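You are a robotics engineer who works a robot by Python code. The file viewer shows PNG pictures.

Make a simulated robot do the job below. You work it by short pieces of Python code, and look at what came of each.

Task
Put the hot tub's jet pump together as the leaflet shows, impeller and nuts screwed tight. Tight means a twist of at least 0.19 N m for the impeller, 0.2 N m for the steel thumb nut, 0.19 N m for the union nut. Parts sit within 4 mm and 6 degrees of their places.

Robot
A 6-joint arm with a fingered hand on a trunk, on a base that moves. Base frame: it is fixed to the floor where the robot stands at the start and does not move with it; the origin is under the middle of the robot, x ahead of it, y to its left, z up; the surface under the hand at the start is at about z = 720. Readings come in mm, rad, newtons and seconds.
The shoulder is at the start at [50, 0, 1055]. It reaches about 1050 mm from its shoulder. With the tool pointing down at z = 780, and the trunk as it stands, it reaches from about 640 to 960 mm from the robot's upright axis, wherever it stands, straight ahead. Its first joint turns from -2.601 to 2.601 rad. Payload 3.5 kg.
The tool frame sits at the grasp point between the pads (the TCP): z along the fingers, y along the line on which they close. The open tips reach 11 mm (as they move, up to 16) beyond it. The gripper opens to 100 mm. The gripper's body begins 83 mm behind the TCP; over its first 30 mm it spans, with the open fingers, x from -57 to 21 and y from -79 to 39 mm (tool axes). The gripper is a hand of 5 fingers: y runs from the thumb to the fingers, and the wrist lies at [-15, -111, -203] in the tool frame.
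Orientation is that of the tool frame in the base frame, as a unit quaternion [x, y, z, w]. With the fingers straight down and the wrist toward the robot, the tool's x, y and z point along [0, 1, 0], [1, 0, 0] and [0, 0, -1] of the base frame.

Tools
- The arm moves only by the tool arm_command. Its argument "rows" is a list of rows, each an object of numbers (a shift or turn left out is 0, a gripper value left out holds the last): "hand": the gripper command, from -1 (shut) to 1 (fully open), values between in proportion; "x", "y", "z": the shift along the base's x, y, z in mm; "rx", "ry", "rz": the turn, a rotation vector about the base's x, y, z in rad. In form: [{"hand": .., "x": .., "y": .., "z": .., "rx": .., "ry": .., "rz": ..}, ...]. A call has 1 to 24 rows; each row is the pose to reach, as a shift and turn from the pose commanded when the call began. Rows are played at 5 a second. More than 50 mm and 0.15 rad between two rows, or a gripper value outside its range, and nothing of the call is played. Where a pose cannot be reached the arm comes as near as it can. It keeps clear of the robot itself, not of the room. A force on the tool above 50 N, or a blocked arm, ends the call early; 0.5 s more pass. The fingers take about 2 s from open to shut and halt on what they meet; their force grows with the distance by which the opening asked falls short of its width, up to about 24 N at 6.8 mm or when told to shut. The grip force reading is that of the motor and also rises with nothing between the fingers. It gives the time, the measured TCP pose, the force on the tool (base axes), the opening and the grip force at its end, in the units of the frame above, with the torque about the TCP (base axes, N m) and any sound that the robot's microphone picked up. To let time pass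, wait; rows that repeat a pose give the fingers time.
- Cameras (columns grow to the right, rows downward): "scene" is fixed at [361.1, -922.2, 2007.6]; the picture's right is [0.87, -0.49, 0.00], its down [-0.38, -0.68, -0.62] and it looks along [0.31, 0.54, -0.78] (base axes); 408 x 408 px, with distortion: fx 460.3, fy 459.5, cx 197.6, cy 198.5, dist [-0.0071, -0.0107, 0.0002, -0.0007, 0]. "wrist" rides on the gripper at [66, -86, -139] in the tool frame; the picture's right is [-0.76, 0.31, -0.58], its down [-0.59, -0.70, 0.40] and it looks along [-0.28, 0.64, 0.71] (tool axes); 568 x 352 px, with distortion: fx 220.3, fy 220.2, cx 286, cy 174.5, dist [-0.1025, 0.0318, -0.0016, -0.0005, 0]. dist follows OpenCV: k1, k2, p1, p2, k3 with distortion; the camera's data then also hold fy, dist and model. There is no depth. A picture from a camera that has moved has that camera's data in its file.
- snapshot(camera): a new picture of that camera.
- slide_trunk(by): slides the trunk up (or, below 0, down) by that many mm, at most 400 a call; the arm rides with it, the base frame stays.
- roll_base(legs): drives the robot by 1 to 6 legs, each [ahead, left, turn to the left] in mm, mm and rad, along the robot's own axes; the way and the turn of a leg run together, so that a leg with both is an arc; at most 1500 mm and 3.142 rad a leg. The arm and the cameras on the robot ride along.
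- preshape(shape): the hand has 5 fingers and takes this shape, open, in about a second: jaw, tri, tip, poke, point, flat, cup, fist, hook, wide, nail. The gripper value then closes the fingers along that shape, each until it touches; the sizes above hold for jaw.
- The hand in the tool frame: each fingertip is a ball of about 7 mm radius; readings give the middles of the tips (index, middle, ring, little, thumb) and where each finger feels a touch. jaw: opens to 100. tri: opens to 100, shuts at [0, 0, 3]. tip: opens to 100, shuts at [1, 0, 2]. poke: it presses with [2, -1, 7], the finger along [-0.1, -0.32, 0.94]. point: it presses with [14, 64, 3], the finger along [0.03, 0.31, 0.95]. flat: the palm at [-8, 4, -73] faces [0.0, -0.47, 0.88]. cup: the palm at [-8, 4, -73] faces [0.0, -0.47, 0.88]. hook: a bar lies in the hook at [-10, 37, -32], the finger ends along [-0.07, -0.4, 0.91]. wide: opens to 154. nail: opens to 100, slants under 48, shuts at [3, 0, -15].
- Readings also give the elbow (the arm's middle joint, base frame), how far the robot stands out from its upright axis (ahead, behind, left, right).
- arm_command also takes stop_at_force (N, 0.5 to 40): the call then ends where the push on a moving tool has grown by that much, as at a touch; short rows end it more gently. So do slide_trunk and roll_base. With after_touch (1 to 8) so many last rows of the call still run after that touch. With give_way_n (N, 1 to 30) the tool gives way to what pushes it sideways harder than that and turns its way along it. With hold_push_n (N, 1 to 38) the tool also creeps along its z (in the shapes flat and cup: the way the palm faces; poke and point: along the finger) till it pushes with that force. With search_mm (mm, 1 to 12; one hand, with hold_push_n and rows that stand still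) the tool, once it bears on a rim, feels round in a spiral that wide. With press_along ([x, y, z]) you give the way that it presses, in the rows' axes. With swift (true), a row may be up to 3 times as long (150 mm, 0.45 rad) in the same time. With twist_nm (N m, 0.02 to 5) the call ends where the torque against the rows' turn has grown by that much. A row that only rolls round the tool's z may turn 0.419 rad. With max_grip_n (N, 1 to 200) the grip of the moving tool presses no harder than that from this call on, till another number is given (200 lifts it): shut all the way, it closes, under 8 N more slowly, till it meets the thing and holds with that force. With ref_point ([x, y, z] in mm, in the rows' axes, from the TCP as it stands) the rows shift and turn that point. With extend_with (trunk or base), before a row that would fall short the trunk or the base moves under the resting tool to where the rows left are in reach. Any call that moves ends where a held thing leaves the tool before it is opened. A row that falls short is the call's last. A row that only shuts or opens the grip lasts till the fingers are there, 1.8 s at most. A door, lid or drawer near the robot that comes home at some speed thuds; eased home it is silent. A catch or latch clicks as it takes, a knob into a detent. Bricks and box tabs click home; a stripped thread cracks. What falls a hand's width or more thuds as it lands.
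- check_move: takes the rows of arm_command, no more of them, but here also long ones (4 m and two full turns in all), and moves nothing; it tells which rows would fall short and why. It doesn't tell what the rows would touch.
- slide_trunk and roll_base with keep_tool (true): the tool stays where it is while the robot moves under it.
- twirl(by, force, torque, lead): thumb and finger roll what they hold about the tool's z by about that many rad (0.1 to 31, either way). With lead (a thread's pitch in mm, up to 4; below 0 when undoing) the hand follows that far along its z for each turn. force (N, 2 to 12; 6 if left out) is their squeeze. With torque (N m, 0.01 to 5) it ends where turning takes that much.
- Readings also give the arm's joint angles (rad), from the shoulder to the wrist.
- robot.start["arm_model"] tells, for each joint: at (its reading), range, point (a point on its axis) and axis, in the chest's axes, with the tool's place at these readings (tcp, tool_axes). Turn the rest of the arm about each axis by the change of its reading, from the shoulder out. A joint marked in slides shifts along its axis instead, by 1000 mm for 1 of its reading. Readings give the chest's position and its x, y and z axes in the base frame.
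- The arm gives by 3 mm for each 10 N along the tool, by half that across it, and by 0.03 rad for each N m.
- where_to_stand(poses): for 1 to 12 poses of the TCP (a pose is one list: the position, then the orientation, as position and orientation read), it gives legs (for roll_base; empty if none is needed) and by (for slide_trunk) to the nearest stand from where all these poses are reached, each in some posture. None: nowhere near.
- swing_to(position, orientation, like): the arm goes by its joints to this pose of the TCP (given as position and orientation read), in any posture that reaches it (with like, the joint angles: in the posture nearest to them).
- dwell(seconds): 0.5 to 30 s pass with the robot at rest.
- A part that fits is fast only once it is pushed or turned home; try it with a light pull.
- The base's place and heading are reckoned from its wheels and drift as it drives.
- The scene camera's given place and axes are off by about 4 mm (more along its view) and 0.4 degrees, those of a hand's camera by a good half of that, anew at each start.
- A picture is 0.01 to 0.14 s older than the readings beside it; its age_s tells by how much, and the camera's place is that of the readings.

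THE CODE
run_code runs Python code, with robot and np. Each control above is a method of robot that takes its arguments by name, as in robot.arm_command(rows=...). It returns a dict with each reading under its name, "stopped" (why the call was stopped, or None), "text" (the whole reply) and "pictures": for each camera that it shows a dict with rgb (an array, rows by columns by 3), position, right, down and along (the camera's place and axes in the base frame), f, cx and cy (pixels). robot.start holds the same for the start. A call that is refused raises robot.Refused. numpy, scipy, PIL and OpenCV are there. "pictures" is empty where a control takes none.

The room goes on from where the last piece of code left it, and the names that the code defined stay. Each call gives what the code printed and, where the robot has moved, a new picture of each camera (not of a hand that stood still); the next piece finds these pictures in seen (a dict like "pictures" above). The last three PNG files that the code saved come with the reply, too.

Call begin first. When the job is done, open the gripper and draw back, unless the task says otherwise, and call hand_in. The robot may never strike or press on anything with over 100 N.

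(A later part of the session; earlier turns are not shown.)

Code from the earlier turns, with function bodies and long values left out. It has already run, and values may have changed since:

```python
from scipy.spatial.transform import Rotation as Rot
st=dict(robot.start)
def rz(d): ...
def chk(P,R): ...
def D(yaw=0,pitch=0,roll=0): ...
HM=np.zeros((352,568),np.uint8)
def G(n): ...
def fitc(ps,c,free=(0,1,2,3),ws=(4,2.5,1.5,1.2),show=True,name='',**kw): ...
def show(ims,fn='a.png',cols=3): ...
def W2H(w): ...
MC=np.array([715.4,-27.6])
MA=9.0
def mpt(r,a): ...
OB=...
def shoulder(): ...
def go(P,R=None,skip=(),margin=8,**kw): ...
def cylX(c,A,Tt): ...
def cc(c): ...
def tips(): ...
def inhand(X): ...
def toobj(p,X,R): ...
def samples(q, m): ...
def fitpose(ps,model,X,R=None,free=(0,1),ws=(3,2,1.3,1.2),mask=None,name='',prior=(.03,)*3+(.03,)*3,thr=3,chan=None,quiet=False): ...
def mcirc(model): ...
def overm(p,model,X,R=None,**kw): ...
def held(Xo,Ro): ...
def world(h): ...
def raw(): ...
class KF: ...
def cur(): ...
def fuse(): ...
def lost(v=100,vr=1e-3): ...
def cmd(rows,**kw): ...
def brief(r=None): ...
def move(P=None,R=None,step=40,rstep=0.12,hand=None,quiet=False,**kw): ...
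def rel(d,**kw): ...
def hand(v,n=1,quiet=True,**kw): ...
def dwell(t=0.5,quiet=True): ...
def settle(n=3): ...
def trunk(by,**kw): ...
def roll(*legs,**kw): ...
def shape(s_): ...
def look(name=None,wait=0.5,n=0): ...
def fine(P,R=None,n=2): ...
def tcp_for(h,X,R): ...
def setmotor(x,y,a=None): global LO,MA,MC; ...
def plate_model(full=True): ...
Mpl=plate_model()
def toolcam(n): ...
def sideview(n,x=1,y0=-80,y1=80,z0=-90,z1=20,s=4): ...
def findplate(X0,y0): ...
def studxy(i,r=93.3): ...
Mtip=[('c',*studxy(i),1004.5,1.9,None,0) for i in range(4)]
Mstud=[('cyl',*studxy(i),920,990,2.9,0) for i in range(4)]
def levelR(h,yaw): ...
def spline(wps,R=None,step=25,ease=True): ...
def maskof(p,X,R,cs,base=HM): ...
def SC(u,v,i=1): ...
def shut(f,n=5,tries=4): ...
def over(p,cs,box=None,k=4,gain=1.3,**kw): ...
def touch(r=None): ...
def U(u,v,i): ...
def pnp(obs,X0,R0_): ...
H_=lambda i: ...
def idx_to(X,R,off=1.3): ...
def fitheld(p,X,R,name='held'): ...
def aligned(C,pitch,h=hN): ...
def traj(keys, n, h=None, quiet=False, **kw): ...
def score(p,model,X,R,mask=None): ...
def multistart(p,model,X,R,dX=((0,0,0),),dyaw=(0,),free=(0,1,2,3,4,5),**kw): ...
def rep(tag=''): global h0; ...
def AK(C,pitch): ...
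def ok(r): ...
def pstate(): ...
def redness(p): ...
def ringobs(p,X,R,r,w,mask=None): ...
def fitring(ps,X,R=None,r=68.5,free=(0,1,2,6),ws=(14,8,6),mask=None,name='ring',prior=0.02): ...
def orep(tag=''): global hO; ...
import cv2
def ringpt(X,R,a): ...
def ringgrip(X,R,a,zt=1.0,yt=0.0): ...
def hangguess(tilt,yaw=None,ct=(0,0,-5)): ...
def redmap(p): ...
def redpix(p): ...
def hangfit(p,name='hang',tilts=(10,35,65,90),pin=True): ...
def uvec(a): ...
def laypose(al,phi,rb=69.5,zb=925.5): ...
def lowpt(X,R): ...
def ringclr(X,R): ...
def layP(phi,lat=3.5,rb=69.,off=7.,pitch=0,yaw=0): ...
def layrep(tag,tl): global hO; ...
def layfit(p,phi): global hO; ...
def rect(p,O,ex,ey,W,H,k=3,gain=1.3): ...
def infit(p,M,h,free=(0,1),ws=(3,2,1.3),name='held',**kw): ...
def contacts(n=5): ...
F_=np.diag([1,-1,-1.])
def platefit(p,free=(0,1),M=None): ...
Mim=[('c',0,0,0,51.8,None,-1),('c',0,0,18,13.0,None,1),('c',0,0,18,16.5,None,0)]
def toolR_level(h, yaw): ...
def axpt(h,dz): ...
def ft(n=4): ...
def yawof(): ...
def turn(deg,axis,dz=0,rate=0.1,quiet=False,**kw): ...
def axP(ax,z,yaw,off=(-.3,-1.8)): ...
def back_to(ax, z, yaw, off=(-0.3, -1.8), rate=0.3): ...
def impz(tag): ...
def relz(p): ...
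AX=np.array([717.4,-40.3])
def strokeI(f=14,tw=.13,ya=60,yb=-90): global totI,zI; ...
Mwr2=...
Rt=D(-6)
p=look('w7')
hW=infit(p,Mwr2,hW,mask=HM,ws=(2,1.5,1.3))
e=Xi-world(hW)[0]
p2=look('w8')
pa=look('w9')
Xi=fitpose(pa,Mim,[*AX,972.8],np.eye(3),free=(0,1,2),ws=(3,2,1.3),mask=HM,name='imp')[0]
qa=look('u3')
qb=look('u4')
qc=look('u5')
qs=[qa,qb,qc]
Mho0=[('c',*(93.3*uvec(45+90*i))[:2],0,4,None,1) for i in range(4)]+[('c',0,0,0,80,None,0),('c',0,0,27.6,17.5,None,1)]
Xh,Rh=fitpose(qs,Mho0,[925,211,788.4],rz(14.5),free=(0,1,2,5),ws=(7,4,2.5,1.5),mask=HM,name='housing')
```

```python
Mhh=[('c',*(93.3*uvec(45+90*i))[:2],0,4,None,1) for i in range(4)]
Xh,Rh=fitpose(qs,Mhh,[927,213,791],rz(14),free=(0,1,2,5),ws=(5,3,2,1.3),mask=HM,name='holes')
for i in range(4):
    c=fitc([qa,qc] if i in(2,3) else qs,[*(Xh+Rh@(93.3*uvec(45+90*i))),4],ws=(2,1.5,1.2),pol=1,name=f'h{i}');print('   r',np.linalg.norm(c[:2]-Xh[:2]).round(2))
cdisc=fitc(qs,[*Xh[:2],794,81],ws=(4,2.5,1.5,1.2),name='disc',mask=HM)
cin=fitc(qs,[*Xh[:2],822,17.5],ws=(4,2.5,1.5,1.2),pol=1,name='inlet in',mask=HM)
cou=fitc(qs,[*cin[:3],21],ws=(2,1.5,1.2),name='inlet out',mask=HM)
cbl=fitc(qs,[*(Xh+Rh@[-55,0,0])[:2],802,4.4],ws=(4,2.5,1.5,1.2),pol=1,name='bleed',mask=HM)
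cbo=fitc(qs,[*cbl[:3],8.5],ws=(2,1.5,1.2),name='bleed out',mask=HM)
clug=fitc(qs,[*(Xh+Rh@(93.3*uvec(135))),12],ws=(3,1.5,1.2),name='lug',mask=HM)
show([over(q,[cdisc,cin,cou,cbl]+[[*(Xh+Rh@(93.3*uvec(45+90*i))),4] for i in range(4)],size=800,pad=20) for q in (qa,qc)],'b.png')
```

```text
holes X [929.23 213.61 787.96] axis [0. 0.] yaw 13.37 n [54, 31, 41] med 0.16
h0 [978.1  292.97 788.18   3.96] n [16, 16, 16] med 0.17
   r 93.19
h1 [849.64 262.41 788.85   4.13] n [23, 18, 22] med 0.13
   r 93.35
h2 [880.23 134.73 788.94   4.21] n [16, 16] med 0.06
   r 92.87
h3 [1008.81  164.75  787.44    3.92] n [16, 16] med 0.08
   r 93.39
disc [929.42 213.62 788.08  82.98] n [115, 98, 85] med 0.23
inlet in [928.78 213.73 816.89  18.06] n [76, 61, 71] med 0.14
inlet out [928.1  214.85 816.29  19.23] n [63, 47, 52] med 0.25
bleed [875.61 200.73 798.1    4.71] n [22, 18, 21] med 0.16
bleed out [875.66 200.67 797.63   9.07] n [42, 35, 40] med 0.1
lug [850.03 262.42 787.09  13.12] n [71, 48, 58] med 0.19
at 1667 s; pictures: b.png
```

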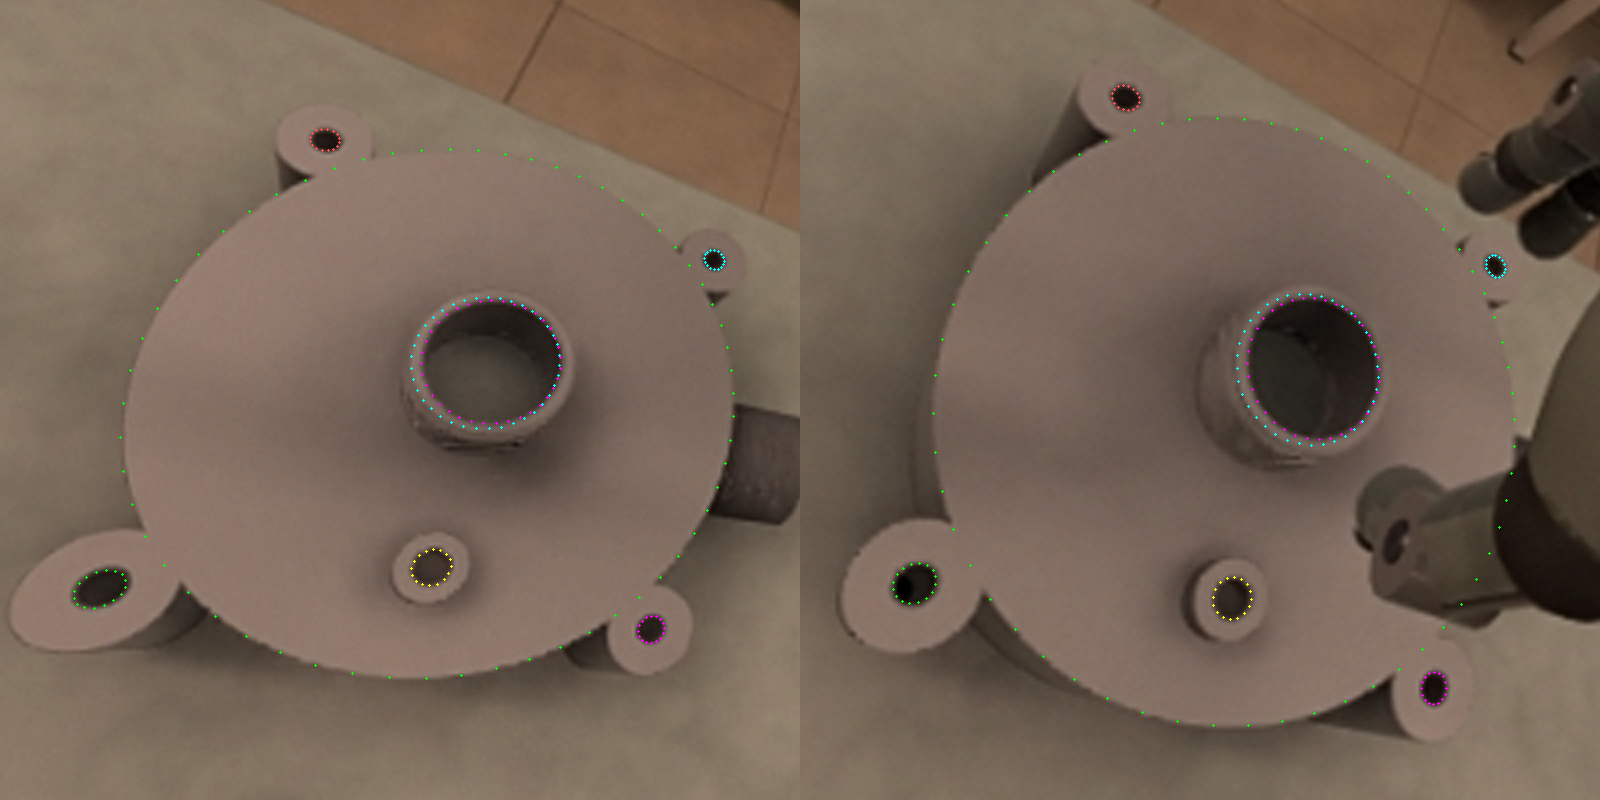

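```python
Mho=Mhh+[('c',0,0,0,83,None,0),('c',0,0,28.7,18.05,None,1),('c',-55.2,0,10,4.65,None,1),('c',-55.2,0,10,9.05,None,0)]
Xh,Rh=fitpose(qs,Mho,Xh,Rh,free=(0,1,2,5),ws=(2,1.3),mask=HM,name='housing')
print(Mstud)
go([800,100,1090],D(-6));go([719,-38,1092],D(-6));settle(1);pa=look('m1')
Xp,Rp=fitpose(pa,Mpl,[*MC,915.4],rz(MA),free=(0,1,5),ws=(8,5,3,2,1.3),mask=HM,name='plate')
go([740,-75,1092],D(-15));pb=look('m2')
go([719,-38,1050],D(-6));pc=look('m3')
ps=[pa,pb,pc]
for q in ps: fitpose(q,Mpl,Xp,Rp,free=(0,1,5),ws=(3,2,1.3),mask=HM,name='plate');fitpose(q,Mtip,[*Xp[:2],0],Rp,free=(0,1,5),ws=(2.5,2,1.3),mask=HM,name='  tips')
Xt,Rtp=fitpose(ps,Mtip+Mstud,[*Xp[:2],0],Rp,free=(0,1,2,5),ws=(2.5,2,1.3),mask=HM,name='studs')
ims=[]
for q in (pa,pc):
    for i in range(4): ims.append(over(q,[[*(Xt+Rtp@(93.3*uvec(45+90*i))+[0,0,1004.5]),1.9],[*(Xt+Rtp@(93.3*uvec(45+90*i))+[0,0,993]),3]],size=350,pad=9,gain=1.3))
show(ims,'b.png',cols=4)
```

```text
housing X [929.36 213.59 787.68] axis [0. 0.] yaw 13.44 n [351, 303, 307] med 0.21
[('cyl', np.float64(65.97306268470489), np.float64(65.97306268470487), 920, 990, 2.9, 0), ('cyl', np.float64(-65.97306268470487), np.float64(65.97306268470489), 920, 990, 2.9, 0), ('cyl', np.float64(-65.9730626847049), np.float64(-65.97306268470487), 920, 990, 2.9, 0), ('cyl', np.float64(65.97306268470487), np.float64(-65.9730626847049), 920, 990, 2.9, 0)]
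P [ 799.8  100.4 1089.9] ypr [-6.   0.   0.1] F [-0.7, 0.2, -0.2] M [-0.01, 0.01, 0.02] w 60.6 g 0.0 stops so far: 1
P [ 719.3  -38.3 1091.4] ypr [-6.  0.  0.] F [-0.1, -0.4, 0.7] M [-0.01, -0.02, 0.01] w 60.6 g 0.1 stops so far: 1
plate X [717.68 -39.37 915.4 ] axis [0. 0.] yaw 7.91 n [155] med 0.27
P [ 740.2  -75.3 1092. ] ypr [-15.1  -0.    0. ] F [0.2, -0.2, -0.3] M [0.03, -0.03, 0.01] w 60.6 g 0.0 stops so far: 1
P [ 718.9  -37.8 1050.1] ypr [-6.  0.  0.] F [-0.1, -0.7, 0.7] M [-0.02, -0.01, -0.04] w 60.6 g 0.1 stops so far: 1
plate X [717.68 -39.37 915.4 ] axis [0. 0.] yaw 7.91 n [155] med 0.27
  tips X [717.51 -40.35   0.  ] axis [0. 0.] yaw 8.09 n [28] med 0.19
plate X [717.24 -39.15 915.4 ] axis [0. 0.] yaw 7.87 n [160] med 0.3
  tips X [717.24 -40.26   0.  ] axis [0. 0.] yaw 8.34 n [56] med 0.13
plate X [718.01 -39.75 915.4 ] axis [0. 0.] yaw 7.62 n [153] med 0.24
  tips X [717.92 -40.77   0.  ] axis [0. 0.] yaw 8.02 n [42] med 0.17
studs X [717.47 -40.28  -0.1 ] axis [0. 0.] yaw 8.23 n [157, 226, 149] med 0.25
at 1675 s; pictures: scene, wrist, b.png
```

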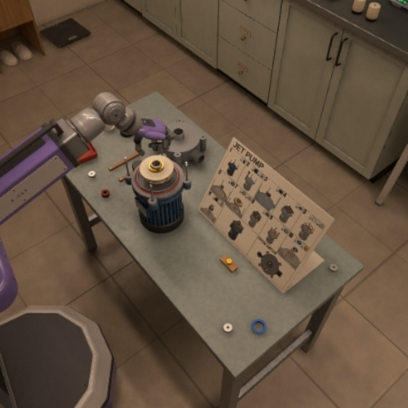

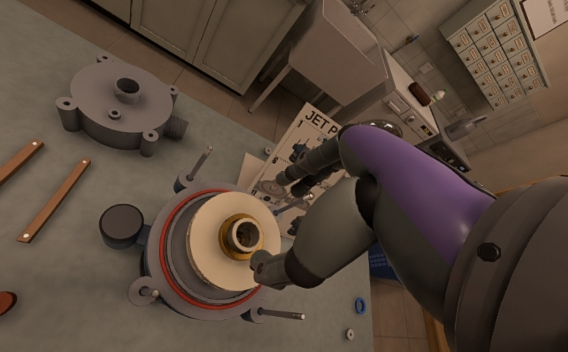

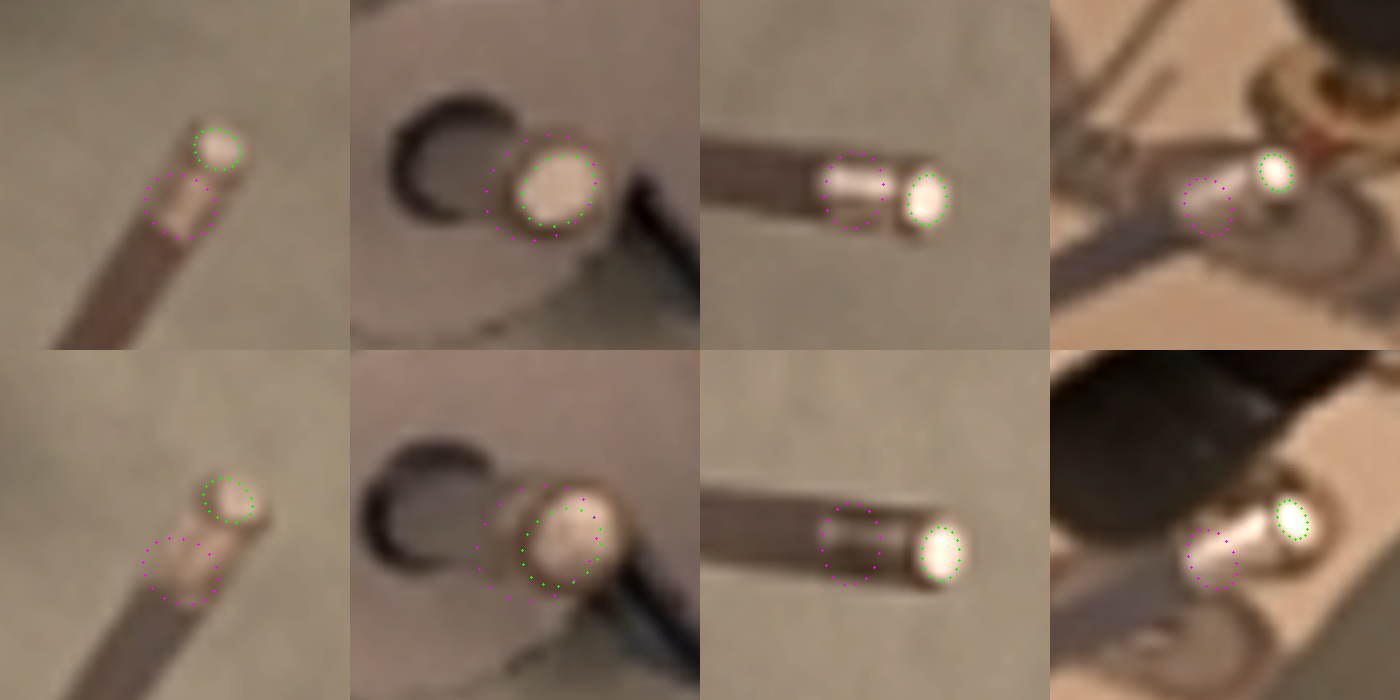

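```python
setmotor(717.5,-40.35,8.15)
go([800,120,1050],D(-1));hand(W2H(56),2)
Rg=D(-.7);Pg=Xh-Rg@np.array([-.3,-1.8,0]);Pg[2]=802.5
go(Pg+[0,0,45],Rg,skip=('inlet','housing'));p=look('u6');X,R=fitpose(p,Mho,Xh,Rh,free=(0,1,5),ws=(2.5,1.3),mask=HM,name='housing')
Pg[:2]+=X[:2]-Xh[:2]
r=move(Pg,Rg,step=6,stop_at_force=4);F0=ft(2)
r=shut(15);r=hand(-1,4,max_grip_n=200,quiet=False);print(np.array(st['fingertips'])[[0,1,4]])
hH=held(X,R)
r=rel([0,0,10],step=2);F1=ft(3)
p=look('u7');hH=infit(p,Mho,hH,free=(0,1,2,3,4,5),mask=HM,ws=(4,2.5,1.5,1.3));print(world(hH))
show([overm(p,Mho,*world(hH),size=900,pad=10)],'b.png')
```

```text
P [ 800.2  120.4 1049.9] ypr [-1.  -0.1 -0. ] F [-0.7, -0.1, 0.0] M [0.04, 0.0, -0.02] w 60.6 g 0.1 stops so far: 1
P [931.1 214.  847.8] ypr [-0.6 -0.  -0.1] F [0.7, -0.3, 0.8] M [0.0, 0.0, -0.01] w 55.4 g 0.1 stops so far: 1
housing X [929.98 213.51 787.68] axis [0. 0.] yaw 13.33 n [263] med 0.23
P [931.9 210.6 802.4] ypr [-0.7 -0.  -0.1] F [-0.5, -0.7, -1.2] M [-0.01, 0.0, -0.03] w 55.4 g 0.0 stops so far: 1
F [0.04 0.18 0.08] M [ 0.01 -0.04  0.  ]
P [931.9 210.6 802.2] ypr [-0.6 -0.  -0.1] F [-0.1, -1.8, 1.2] M [0.0, 0.02, -0.02] w 36.8 g 10.5 mean force: [0.04, -1.7, 0.49] | touch: [[5.4, 19.8, 4.2], [-6.7, 18.9, 3.7], -, -, [0.0, -24.4, 2.7]] | stops so far: 1
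P [931.9 210.7 802.2] ypr [-0.6 -0.  -0.1] F [-1.1, -0.6, 1.9] M [0.0, -0.01, 0.04] w 31.8 g 17.7 mean force: [-0.47, -1.32, 0.56] | touch: [[5.4, 18.9, 3.6], [-7.3, 18.5, 3.7], -, -, [0.3, -23.5, 3.6]] | stops so far: 1
[[  9.1  23.    3.9]
 [ -9.8  22.3   3.8]
 [ -0.2 -28.5   3. ]]
P [931.8 213.3 812.1] ypr [-0.6 -0.  -0.1] F [0.2, 0.4, -8.0] M [0.01, 0.03, 0.01] w 31.5 g 24.1 touch: [[6.3, 19.8, 3.6], [-7.2, 17.8, 4.1], -, -, [1.1, -24.0, 2.6]] | stops so far: 1
F [-0.02 -0.1  -8.71] M [-0.01 -0.   -0.01]
held [ 1.06 -1.79 15.36] axis [-1.  -0.9]
(array([929.97, 214.47, 796.47]), array([[ 0.98, -0.22, -0.02],
       [ 0.22,  0.98, -0.02],
       [ 0.02,  0.01,  1.  ]]))
at 1694 s; pictures: scene, wrist, b.png
```

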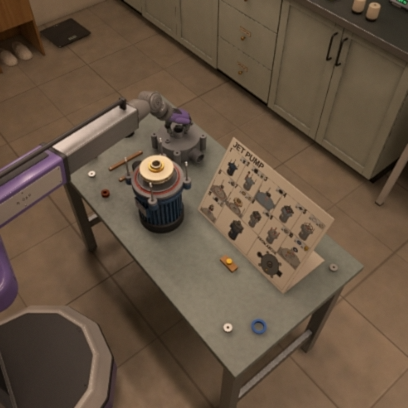

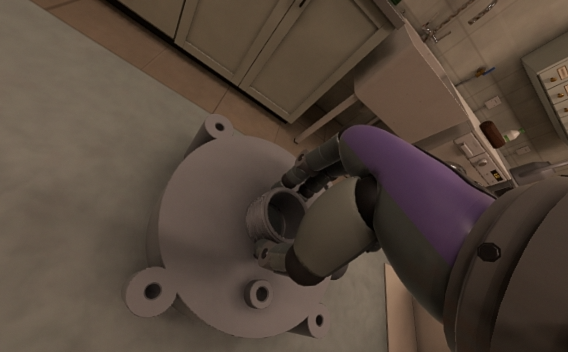

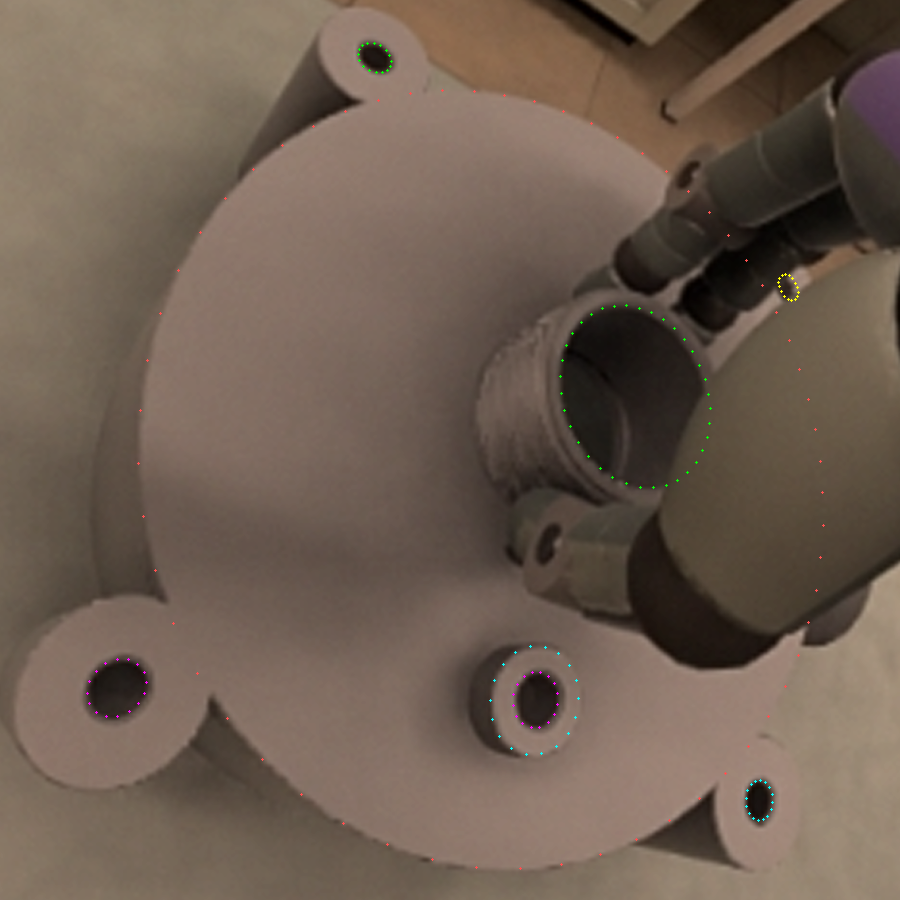

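```python
def hrep(tag):
    global hH
    p=look(tag);hH=infit(p,Mho,hH,free=(0,1,2,3,4,5),mask=HM,ws=(3,2,1.3));R=cur()[1]@hH[1]
    print('    rel yaw',round(np.degrees(np.arctan2(hH[1][0,0],hH[1][1,0])),2),'w',st['gripper_width'],st['grip_force'],touch());return p
dwell(6);p=hrep('u8')
r=cmd([{'z':3},{'z':9},{'z':12},{'z':9},{'z':3},{'z':0},{'y':-6},{'y':-14},{'y':-14},{'y':-6},{'y':0},{'x':-6},{'x':-14},{'x':-14},{'x':-6},{'x':0},{'x':0}]);brief(r)
p=hrep('u9');dwell(6);p=hrep('u10')
```

```text
held [ 0.35 -1.81 15.37] axis [-1.2 -0.6]
    rel yaw 13.66 w 31.4 24.0 [[6.0, 19.3, 4.2], [-8.3, 18.5, 4.0], -, -, [0.0, -23.9, 2.5]]
P [931.7 213.4 811.8] ypr [-0.7 -0.   0. ] F [0.6, -0.6, -9.2] M [0.04, 0.0, 0.02] w 31.4 g 24.4 touch: [[5.8, 18.8, 4.3], [-8.2, 18.0, 4.1], -, -, [-0.5, -24.2, 2.7]] | stops so far: 1
held [ 0.39 -1.77 15.43] axis [-1.3 -0.6]
    rel yaw 13.57 w 31.4 24.3 [[6.6, 18.9, 3.9], [-7.2, 17.6, 4.0], -, -, [0.9, -24.3, 2.6]]
held [ 1.05 -2.28 15.71] axis [-1.6 -1. ]
    rel yaw 14.21 w 30.4 24.2 [[6.3, 19.1, 4.2], [-6.4, 18.0, 4.6], -, -, [-0.4, -25.2, 3.2]]
at 1712 s; pictures: scene, wrist
```

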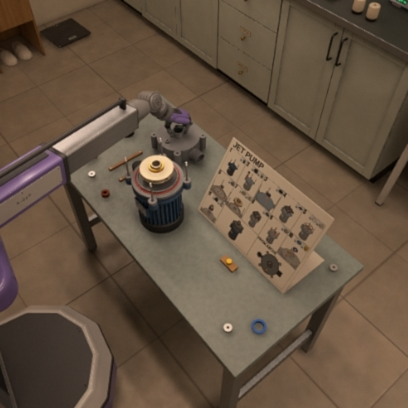

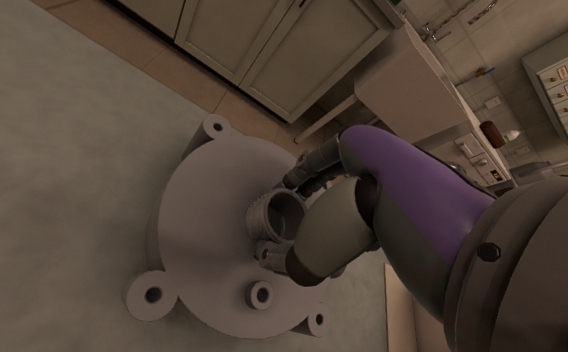

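```python
RH=rz(MA)@hH[1].T
P1=np.array([895,195,1106.]);P2=tcp_for(hH,[*MC,1090],RH);print(P2,chk(P1,RH)['text'][:30],chk(P2,RH)['text'][:30])
r=spline([[925,210,870],P1],RH,step=15);assert not r['stopped']
p=hrep('u11');RH=rz(MA)@hH[1].T
assert hH[0][2]<19
r=spline([tcp_for(hH,[*MC,1090],RH)],RH,step=15);assert not r['stopped']
p=hrep('u12');X,R=world(hH);print(X,R[:2,2]*57.3,np.degrees(np.arctan2(R[1,0],R[0,0])))
show([cv2.resize(p['rgb'][40:352,40:400],None,fx=3,fy=3,interpolation=cv2.INTER_CUBIC)],'a.png')
```

```text
[ 719.97  -41.24 1105.69] every row is in reach
fingerti every row is in reach
fingerti
P [ 895.1  194.8 1106.1] ypr [-6.1  1.  -1.5] F [0.2, 0.5, -8.4] M [0.02, -0.01, 0.03] w 29.7 g 24.2 touch: [[6.2, 19.5, 3.9], [-6.5, 18.1, 4.2], -, -, [0.4, -24.5, 2.7]] | stops so far: 1
held [ 1.16 -1.81 15.86] axis [-2.2 -0.2]
    rel yaw 13.69 w 29.8 23.5 [[6.1, 20.0, 3.6], [-7.3, 17.9, 4.3], -, -, [0.1, -23.9, 2.9]]
P [ 719.3  -41.  1106.3] ypr [-5.7  0.2 -2.1] F [0.6, 0.0, -9.0] M [0.0, 0.01, 0.01] w 29.9 g 24.0 touch: [[5.4, 18.7, 3.4], [-7.8, 18.1, 4.1], -, -, [-1.4, -23.7, 3.4]] | stops so far: 1
held [ 0.73 -1.71 16.32] axis [-3.  -0.4]
    rel yaw 14.13 w 29.9 24.0 [[6.3, 19.4, 3.9], [-8.4, 18.0, 3.5], -, -, [-1.8, -24.1, 3.2]]
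[ 717.56  -40.68 1090.25] [-0.22 -0.91] 8.42207451631909
at 1723 s; pictures: scene, wrist, a.png
```

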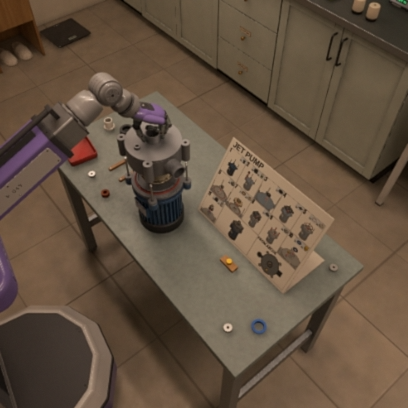

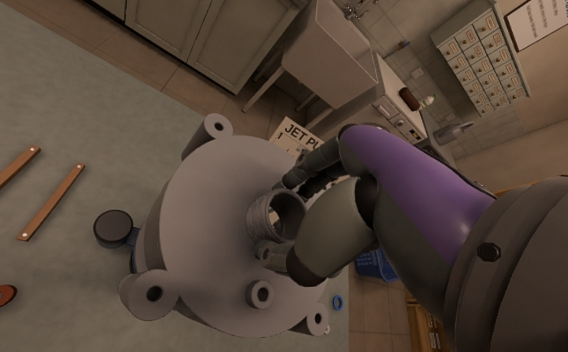

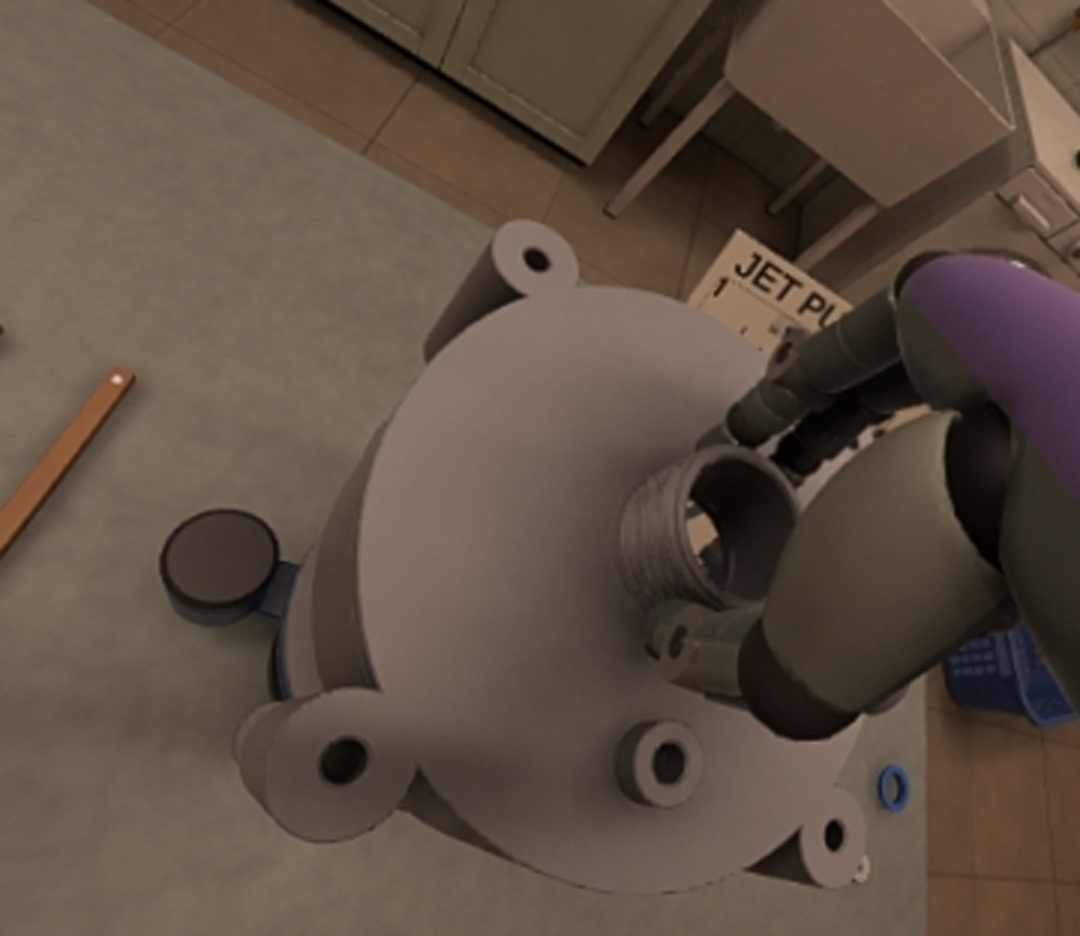

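```python
def holeerr():
    X,R=world(hH);B=X-68.4*R[:,2];yw=np.degrees(np.arctan2(R[1,0],R[0,0]))
    print('  bottom',B,'err',(B[:2]-MC).round(2),'yaw err',round(yw-MA,2),'tilt',(R[:2,2]*57.3).round(2));return B,yw,R
def align(zb,level=0.0):
    B,yw,R=holeerr();P,Rt=cur();v=np.cross(R[:,2],[0,0,1.])*level;dR=rz(MA-yw)@Rot.from_rotvec(v).as_matrix()
    return move(np.array([*MC,zb])+dR@(P-B),dR@Rt,step=4,quiet=True)
r=align(1008.5,.6)
p=hrep('u13');r=align(1007.5);p=hrep('u14');holeerr()
cc_=fitc(p,[*mpt(112.5,90),883,22],free=(0,1,3),ws=(3,2,1.3));cc2=fitc(G('m1'),[*mpt(112.5,90),883,22],free=(0,1,3),ws=(3,2,1.3))
```

```text
bottom [ 717.83  -39.6  1021.86] err [0.33 0.75] yaw err 0.27 tilt [-0.22 -0.91]
held [ 0.76 -1.67 16.37] axis [-3.1 -0.5]
    rel yaw 14.07 w 29.9 24.2 [[5.9, 18.4, 3.3], [-8.4, 17.7, 4.9], -, -, [-1.1, -24.0, 2.7]]
  bottom [ 717.49  -40.46 1008.28] err [-0.01 -0.11] yaw err 0.0 tilt [-0.26 -0.45]
held [ 0.75 -1.68 16.42] axis [-3.  -0.4]
    rel yaw 14.1 w 29.9 23.7 [[6.2, 19.5, 3.4], [-8.5, 17.9, 4.5], -, -, [-1.3, -24.0, 2.7]]
  bottom [ 717.5   -40.45 1007.28] err [-0.  -0.1] yaw err 0.04 tilt [-0.21 -0.31]
 [701.67  73.07 883.    22.46] n [48] med 0.04
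 [703.    74.3  883.    21.15] n [67] med 0.2
at 1725 s; pictures: scene, wrist
```

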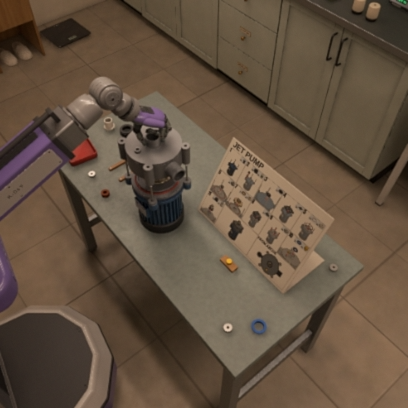

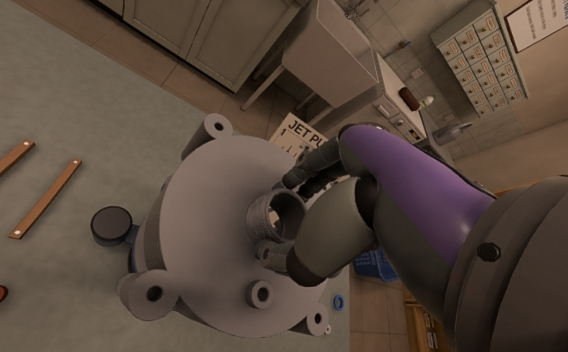

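```python
r=rel([0,0,-18],step=1.5,stop_at_force=3);a=ft(1)
p=hrep('u15');holeerr()
```

```text
P [ 721.4  -40.9 1074.2] ypr [-5.9  0.2 -2.7] F [-0.4, 0.3, -7.9] M [0.0, -0.03, 0.0] w 30.3 g 24.1 touch: [[5.9, 19.3, 3.8], [-6.3, 19.2, 3.9], -, -, [-0.3, -24.4, 3.2]] | stops so far: 1
F [-0.1  -0.1  -8.73] M [-0.02 -0.05 -0.01]
held [ 1.46 -2.   16.43] axis [-2.5 -0.4]
    rel yaw 14.15 w 30.3 23.7 [[5.2, 19.3, 3.7], [-5.8, 18.7, 4.0], -, -, [-0.4, -24.3, 3.4]]
  bottom [719.76 -40.31 989.42] err [2.26 0.04] yaw err 0.11 tilt [-0.19  0.22]
at 1729 s; pictures: scene, wrist
```

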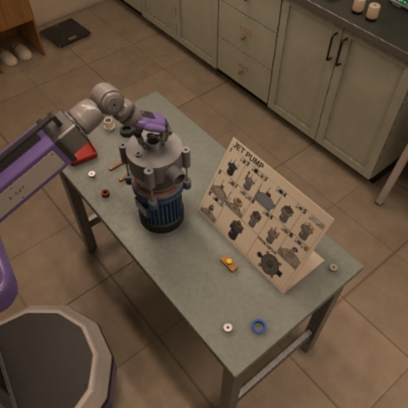

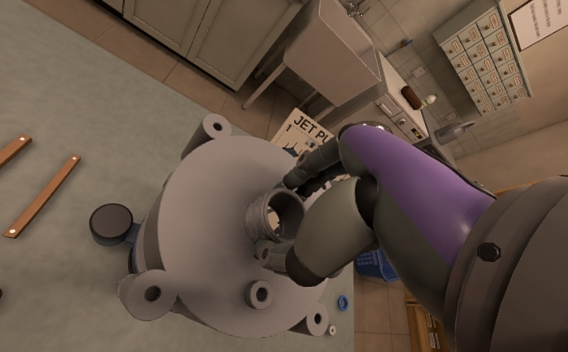

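```python
r=rel([0,0,-35],step=2.5,stop_at_force=5);a=ft(1);p=hrep('u16');holeerr()
if not r['stopped']:
    r=rel([0,0,-36],step=2,stop_at_force=6);a=ft(1);p=hrep('u17');holeerr()
```

```text
P [ 720.7  -41.  1039.3] ypr [-5.9  0.2 -2.7] F [0.5, -1.0, -7.8] M [-0.01, -0.05, -0.06] w 30.4 g 24.1 touch: [[7.0, 18.2, 4.0], [-6.5, 19.1, 4.2], -, -, [0.4, -24.5, 2.2]] | stops so far: 1
F [-0.03 -0.74 -8.79] M [-0.03 -0.04 -0.09]
held [ 1.73 -1.91 16.76] axis [-2.4 -0.7]
    rel yaw 14.19 w 30.4 23.5 [[6.8, 17.9, 3.8], [-5.0, 18.3, 4.3], -, -, [-0.4, -23.9, 3.7]]
  bottom [719.09 -40.36 954.08] err [ 1.59 -0.01] yaw err 0.14 tilt [-0.5   0.38]
P [ 720.1  -40.8 1013.9] ypr [-5.9  0.2 -2.7] F [1.1, 1.0, 0.5] M [-0.04, -0.09, 0.01] w 26.8 g 24.2 touch: [[10.3, 19.0, 4.4], [-8.4, 17.5, 4.6], -, -, [0.8, -23.4, 1.9]] | stops so far: 1 | stopped in row 18: force
F [ 0.51  1.29 -0.21] M [-0.01 -0.1   0.03]
held [ 1.28 -1.24 20.54] axis [-2.1 -0.8]
    rel yaw 13.7 w 26.5 24.1 [[10.6, 18.0, 4.5], [-8.4, 17.8, 5.2], -, -, [1.3, -22.4, 2.4]]
  bottom [719.37 -41.09 924.95] err [ 1.87 -0.74] yaw err -0.33 tilt [-0.59  0.68]
at 1738 s; pictures: scene, wrist
```

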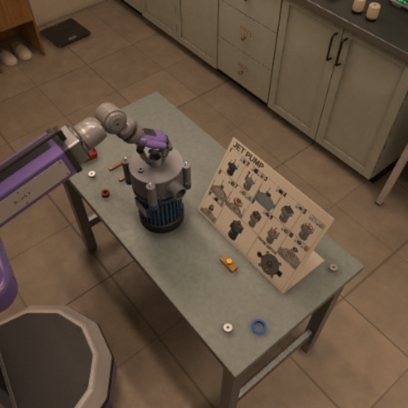

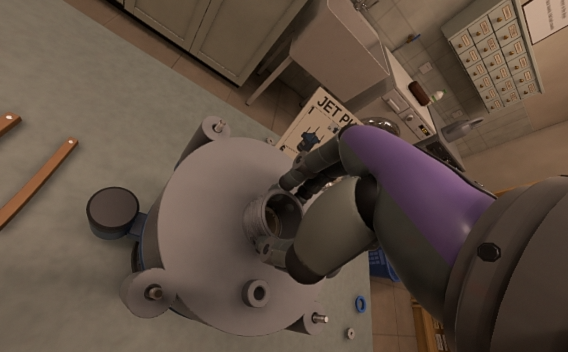

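```python
hand(W2H(56),4,quiet=False)
r=rel([0,0,40],step=10,quiet=True)
OB['shaft']=(MC[0],MC[1],900,1022,22);OB['motor']=(MC[0],MC[1],720,993,84);OB['outlet']=(*mpt(100,-90),935,985,24)
for i in range(4): OB[f'lug{i}']=(*mpt(93.3,45+90*i),890,993,13)
OB.pop('housing');OB.pop('inlet');OB.pop('impd');OB.pop('ridge')
go([719,-40,1090],D(-6));settle(1);pa=look('u18')
go([745,-80,1110],D(-20));pb=look('u19')
go([690,-70,1110],D(12));pc=look('u20')
ps=[pa,pb,pc]
Mho2=[('c',0,0,0,83,None,0),('c',0,0,28.7,18.05,None,1),('c',-55.2,0,10,4.65,None,1),('c',-55.2,0,10,9.05,None,0)]+[('c',*(93.3*uvec(45+90*i))[:2],0,13.1,None,0) for i in range(4)]
XH,RHw=fitpose(ps,Mho2,[*MC,992.5],rz(MA),free=(0,1,2,3,4,5),ws=(3,2,1.3),mask=HM,name='housing')
Xt,Rtp=fitpose(ps,Mtip,[*MC,0],rz(MA),free=(0,1,2,5),ws=(2.5,2,1.3),mask=HM,name='tips')
show([overm(q,Mho2,XH,RHw,size=800,pad=10) for q in (pa,pb)],'b.png')
s=robot.snapshot(camera='scene')['pictures']['scene'];show([cv2.resize(s['rgb'][130:250,110:230],None,fx=7,fy=7,interpolation=cv2.INTER_CUBIC)],'a.png')
```

```text
P [ 719.7  -40.8 1013.9] ypr [-5.9  0.2 -2.7] F [-0.3, 0.2, -0.3] M [0.01, 0.0, -0.03] w 56.5 g 0.0 mean force: [0.1, 0.07, 0.7] | stops so far: 1
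P [ 719.   -40.  1089.6] ypr [-6.  0. -0.] F [0.8, 0.2, 0.2] M [0.0, 0.0, -0.01] w 56.5 g 0.0 stops so far: 1
P [ 745.2  -79.9 1109.6] ypr [-20.  -0.  -0.] F [0.3, 0.6, 0.5] M [0.01, -0.01, 0.01] w 56.5 g 0.1 stops so far: 1
P [ 689.5  -69.9 1109.8] ypr [12.1  0.   0. ] F [1.2, 0.0, 1.0] M [0.02, 0.01, 0.0] w 56.5 g 0.0 stops so far: 1
housing X [719.07 -39.29 992.26] axis [-0.4  0. ] yaw 8.2 n [381, 383, 391] med 0.24
tips X [718.45 -39.84   0.67] axis [0. 0.] yaw 8.27 n [28, 46, 29] med 0.34
at 1749 s; pictures: scene, wrist, b.png, a.png
```

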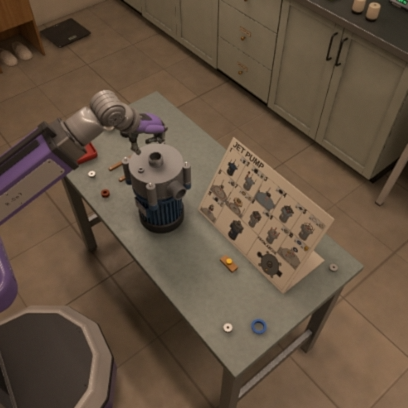

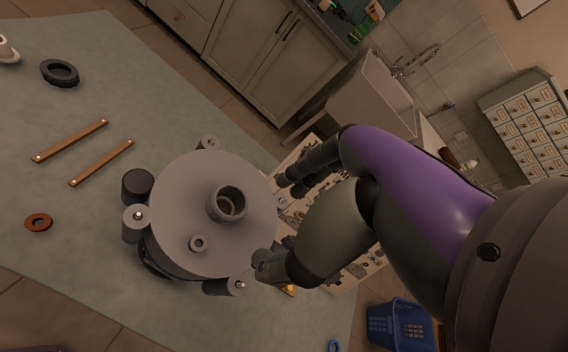

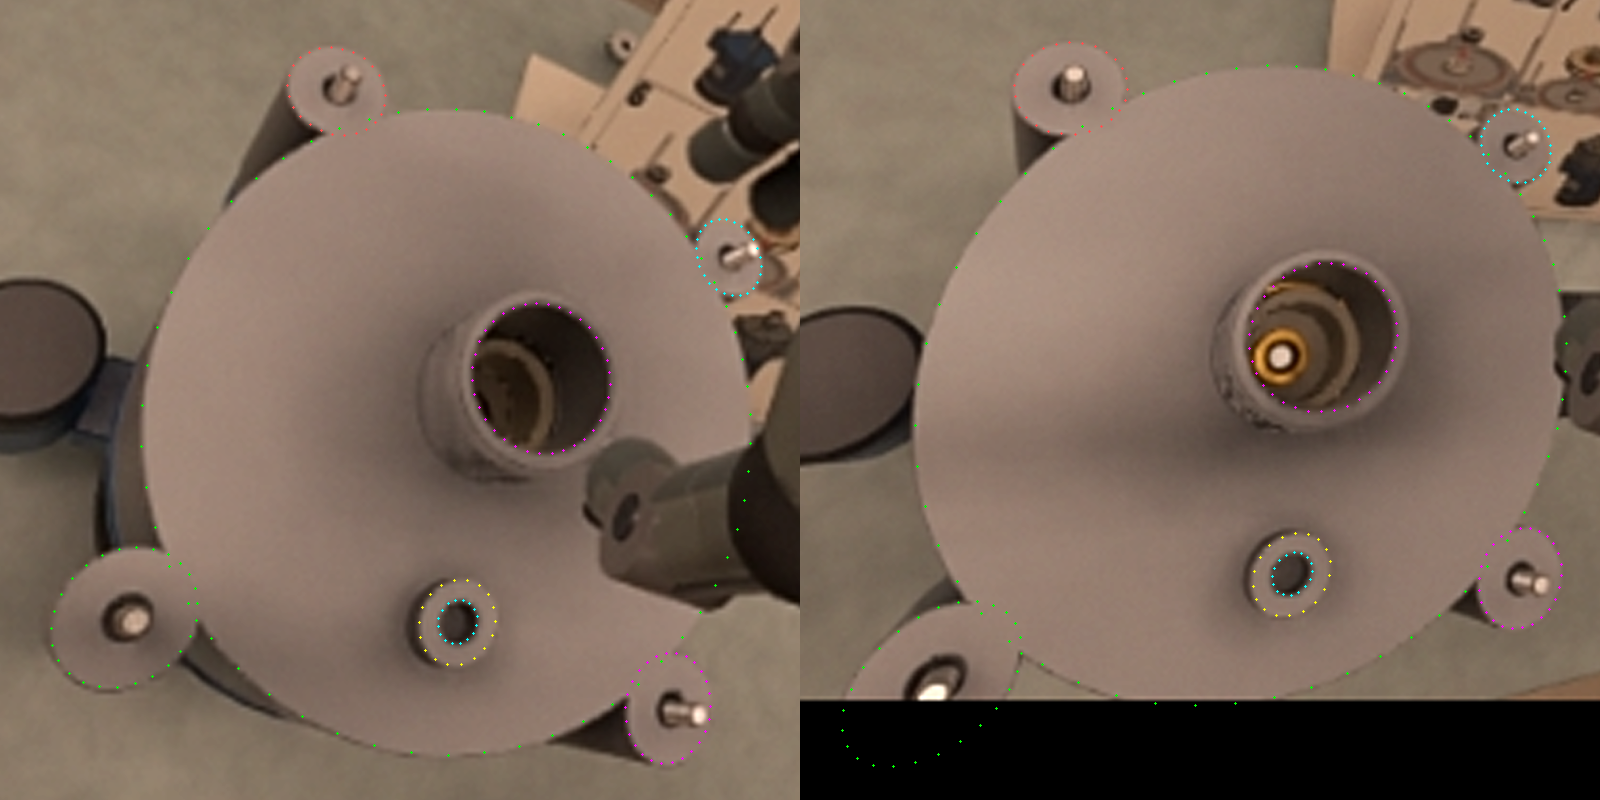

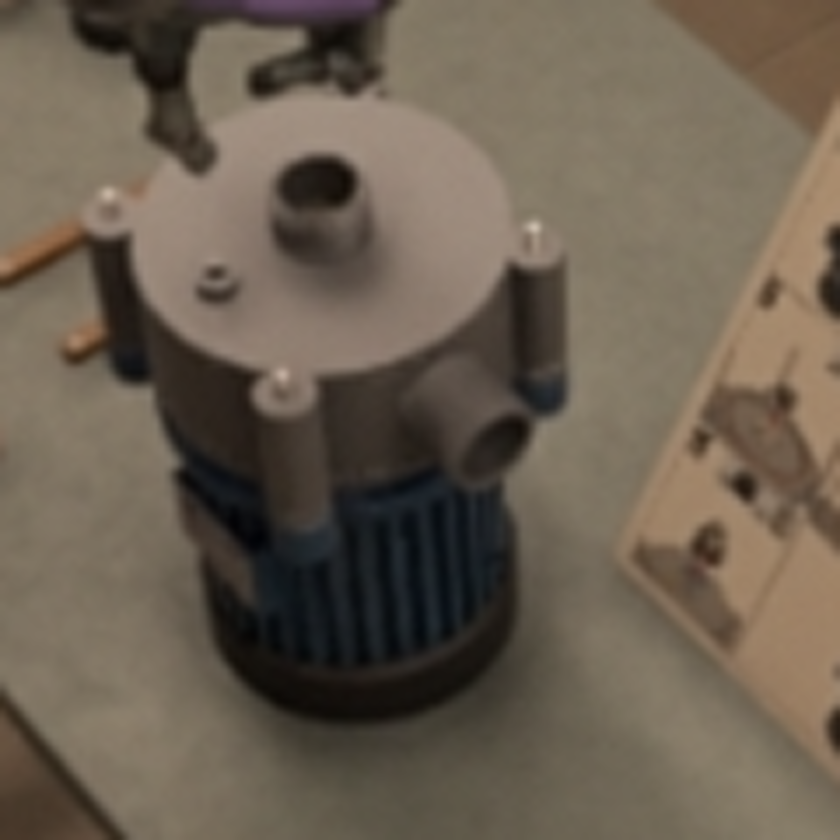

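```python
setmotor(718.5,-39.8,8.25)
go([760,-300,1100],D(-20));r=roll((-72,-8,0));dwell(1)
hand(W2H(44),2)
go([690,-500,900],D(-30));go([690,-530,820],D(-35));settle(2);qa=look('k1')
go([655,-520,780],D(-15));qb=look('k2')
show([over(q,[[694,-506,731,14]],size=750,pad=25) for q in (qa,qb)],'b.png')
```

```text
P [ 760.1 -299.9 1099.8] ypr [-20.   -0.    0.1] F [-0.7, -1.1, 0.0] M [-0.01, -0.01, 0.0] w 56.5 g 0.1 stops so far: 1
P [ 686.6 -306.7 1098.5] ypr [-20.  -0.   0.] F [0.5, -0.5, -0.4] M [0.02, -0.02, -0.02] w 56.5 g 0.0 stops so far: 1
base [-0.2, -112.1, -0.025]
P [ 690.1 -500.7  900.2] ypr [-29.9   0.1   0. ] F [0.5, -0.2, 0.2] M [-0.04, -0.01, 0.03] w 43.0 g 0.1 stops so far: 1
P [ 690.  -530.6  819.8] ypr [-35.   0.  -0.] F [0.3, 0.1, -0.9] M [-0.01, -0.01, -0.03] w 43.0 g 0.1 stops so far: 1
P [ 655.5 -520.   780.1] ypr [-15.1  -0.1  -0. ] F [-0.1, 0.0, 0.2] M [0.02, -0.01, 0.03] w 43.0 g 0.1 stops so far: 1
at 1763 s; pictures: scene, wrist, b.png
```

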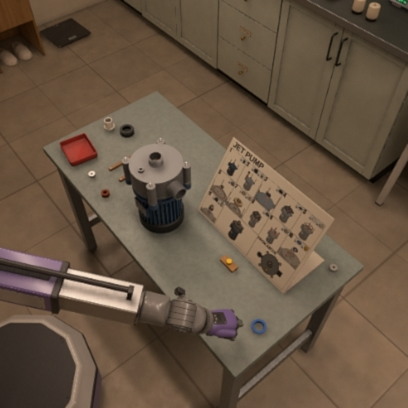

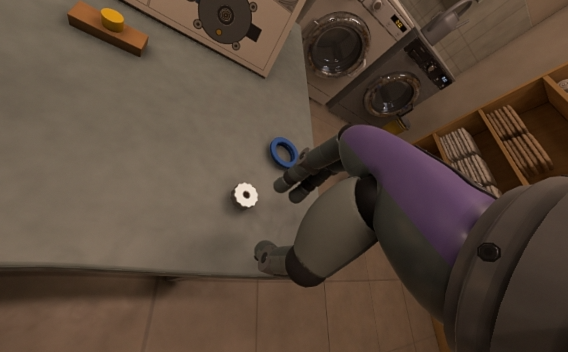

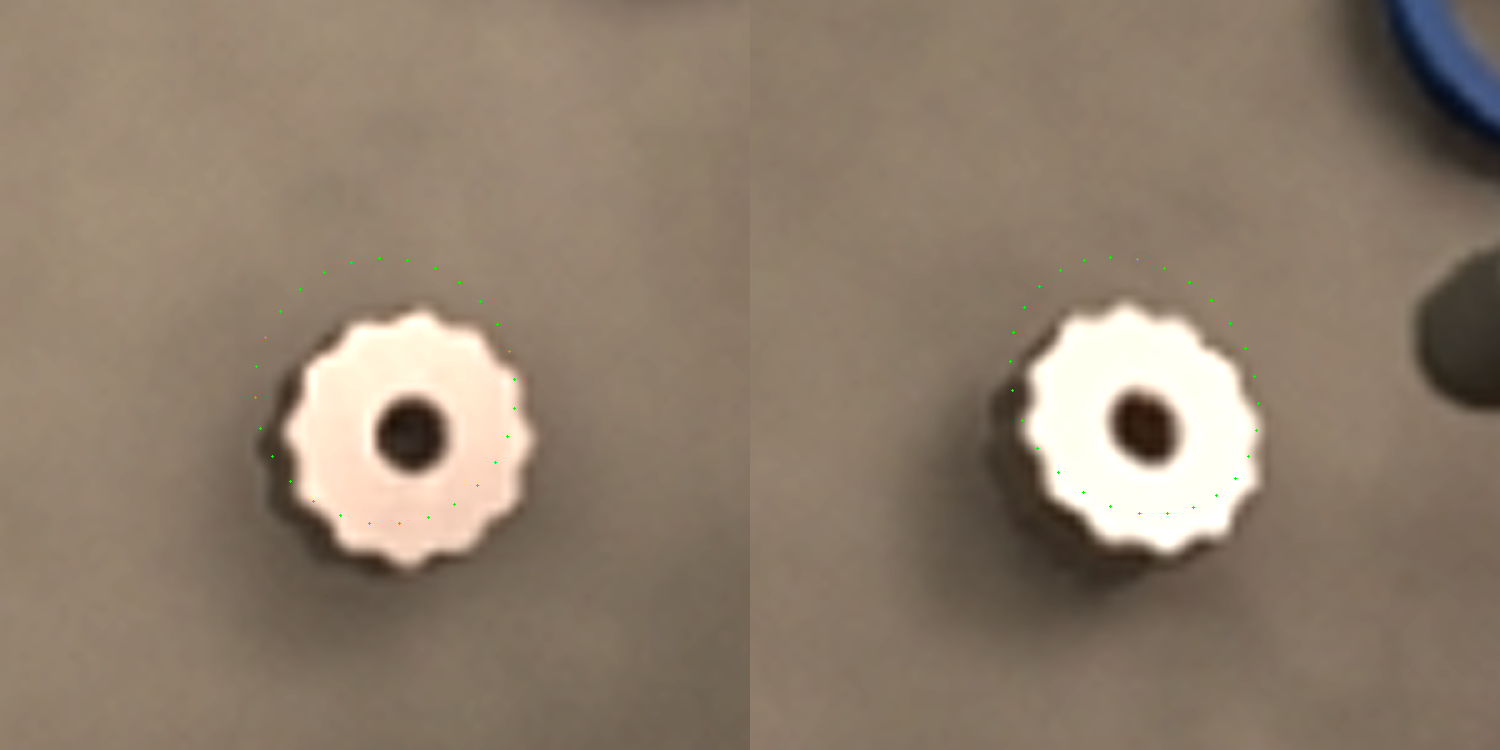

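```python
go([689,-507,772],D(-15));qc=look('k3');qs=[qa,qb,qc]
ch=fitc(qs,[688,-506,733,4],ws=(5,3,2,1.3),name='hole',pol=1)
co=fitc(qs,[*ch[:3],12.6],ws=(2,1.5,1.3),name='outer',pol=-1)
show([over(q,[ch,co,[*co[:2],719.7,co[3]]],size=750,pad=10,gain=1.3) for q in (qb,qc)],'b.png')
```

```text
P [ 688.9 -507.3  771.7] ypr [-15.   0.   0.] F [0.6, 0.0, -0.6] M [0.04, 0.02, -0.01] w 43.0 g 0.1 stops so far: 1
hole [ 688.68 -507.41  732.86    3.86] n [16, 16, 16] med 0.12
outer [ 688.45 -507.23  733.68   12.58] n [50, 48, 53] med 0.31
at 1764 s; pictures: scene, wrist, b.png
```

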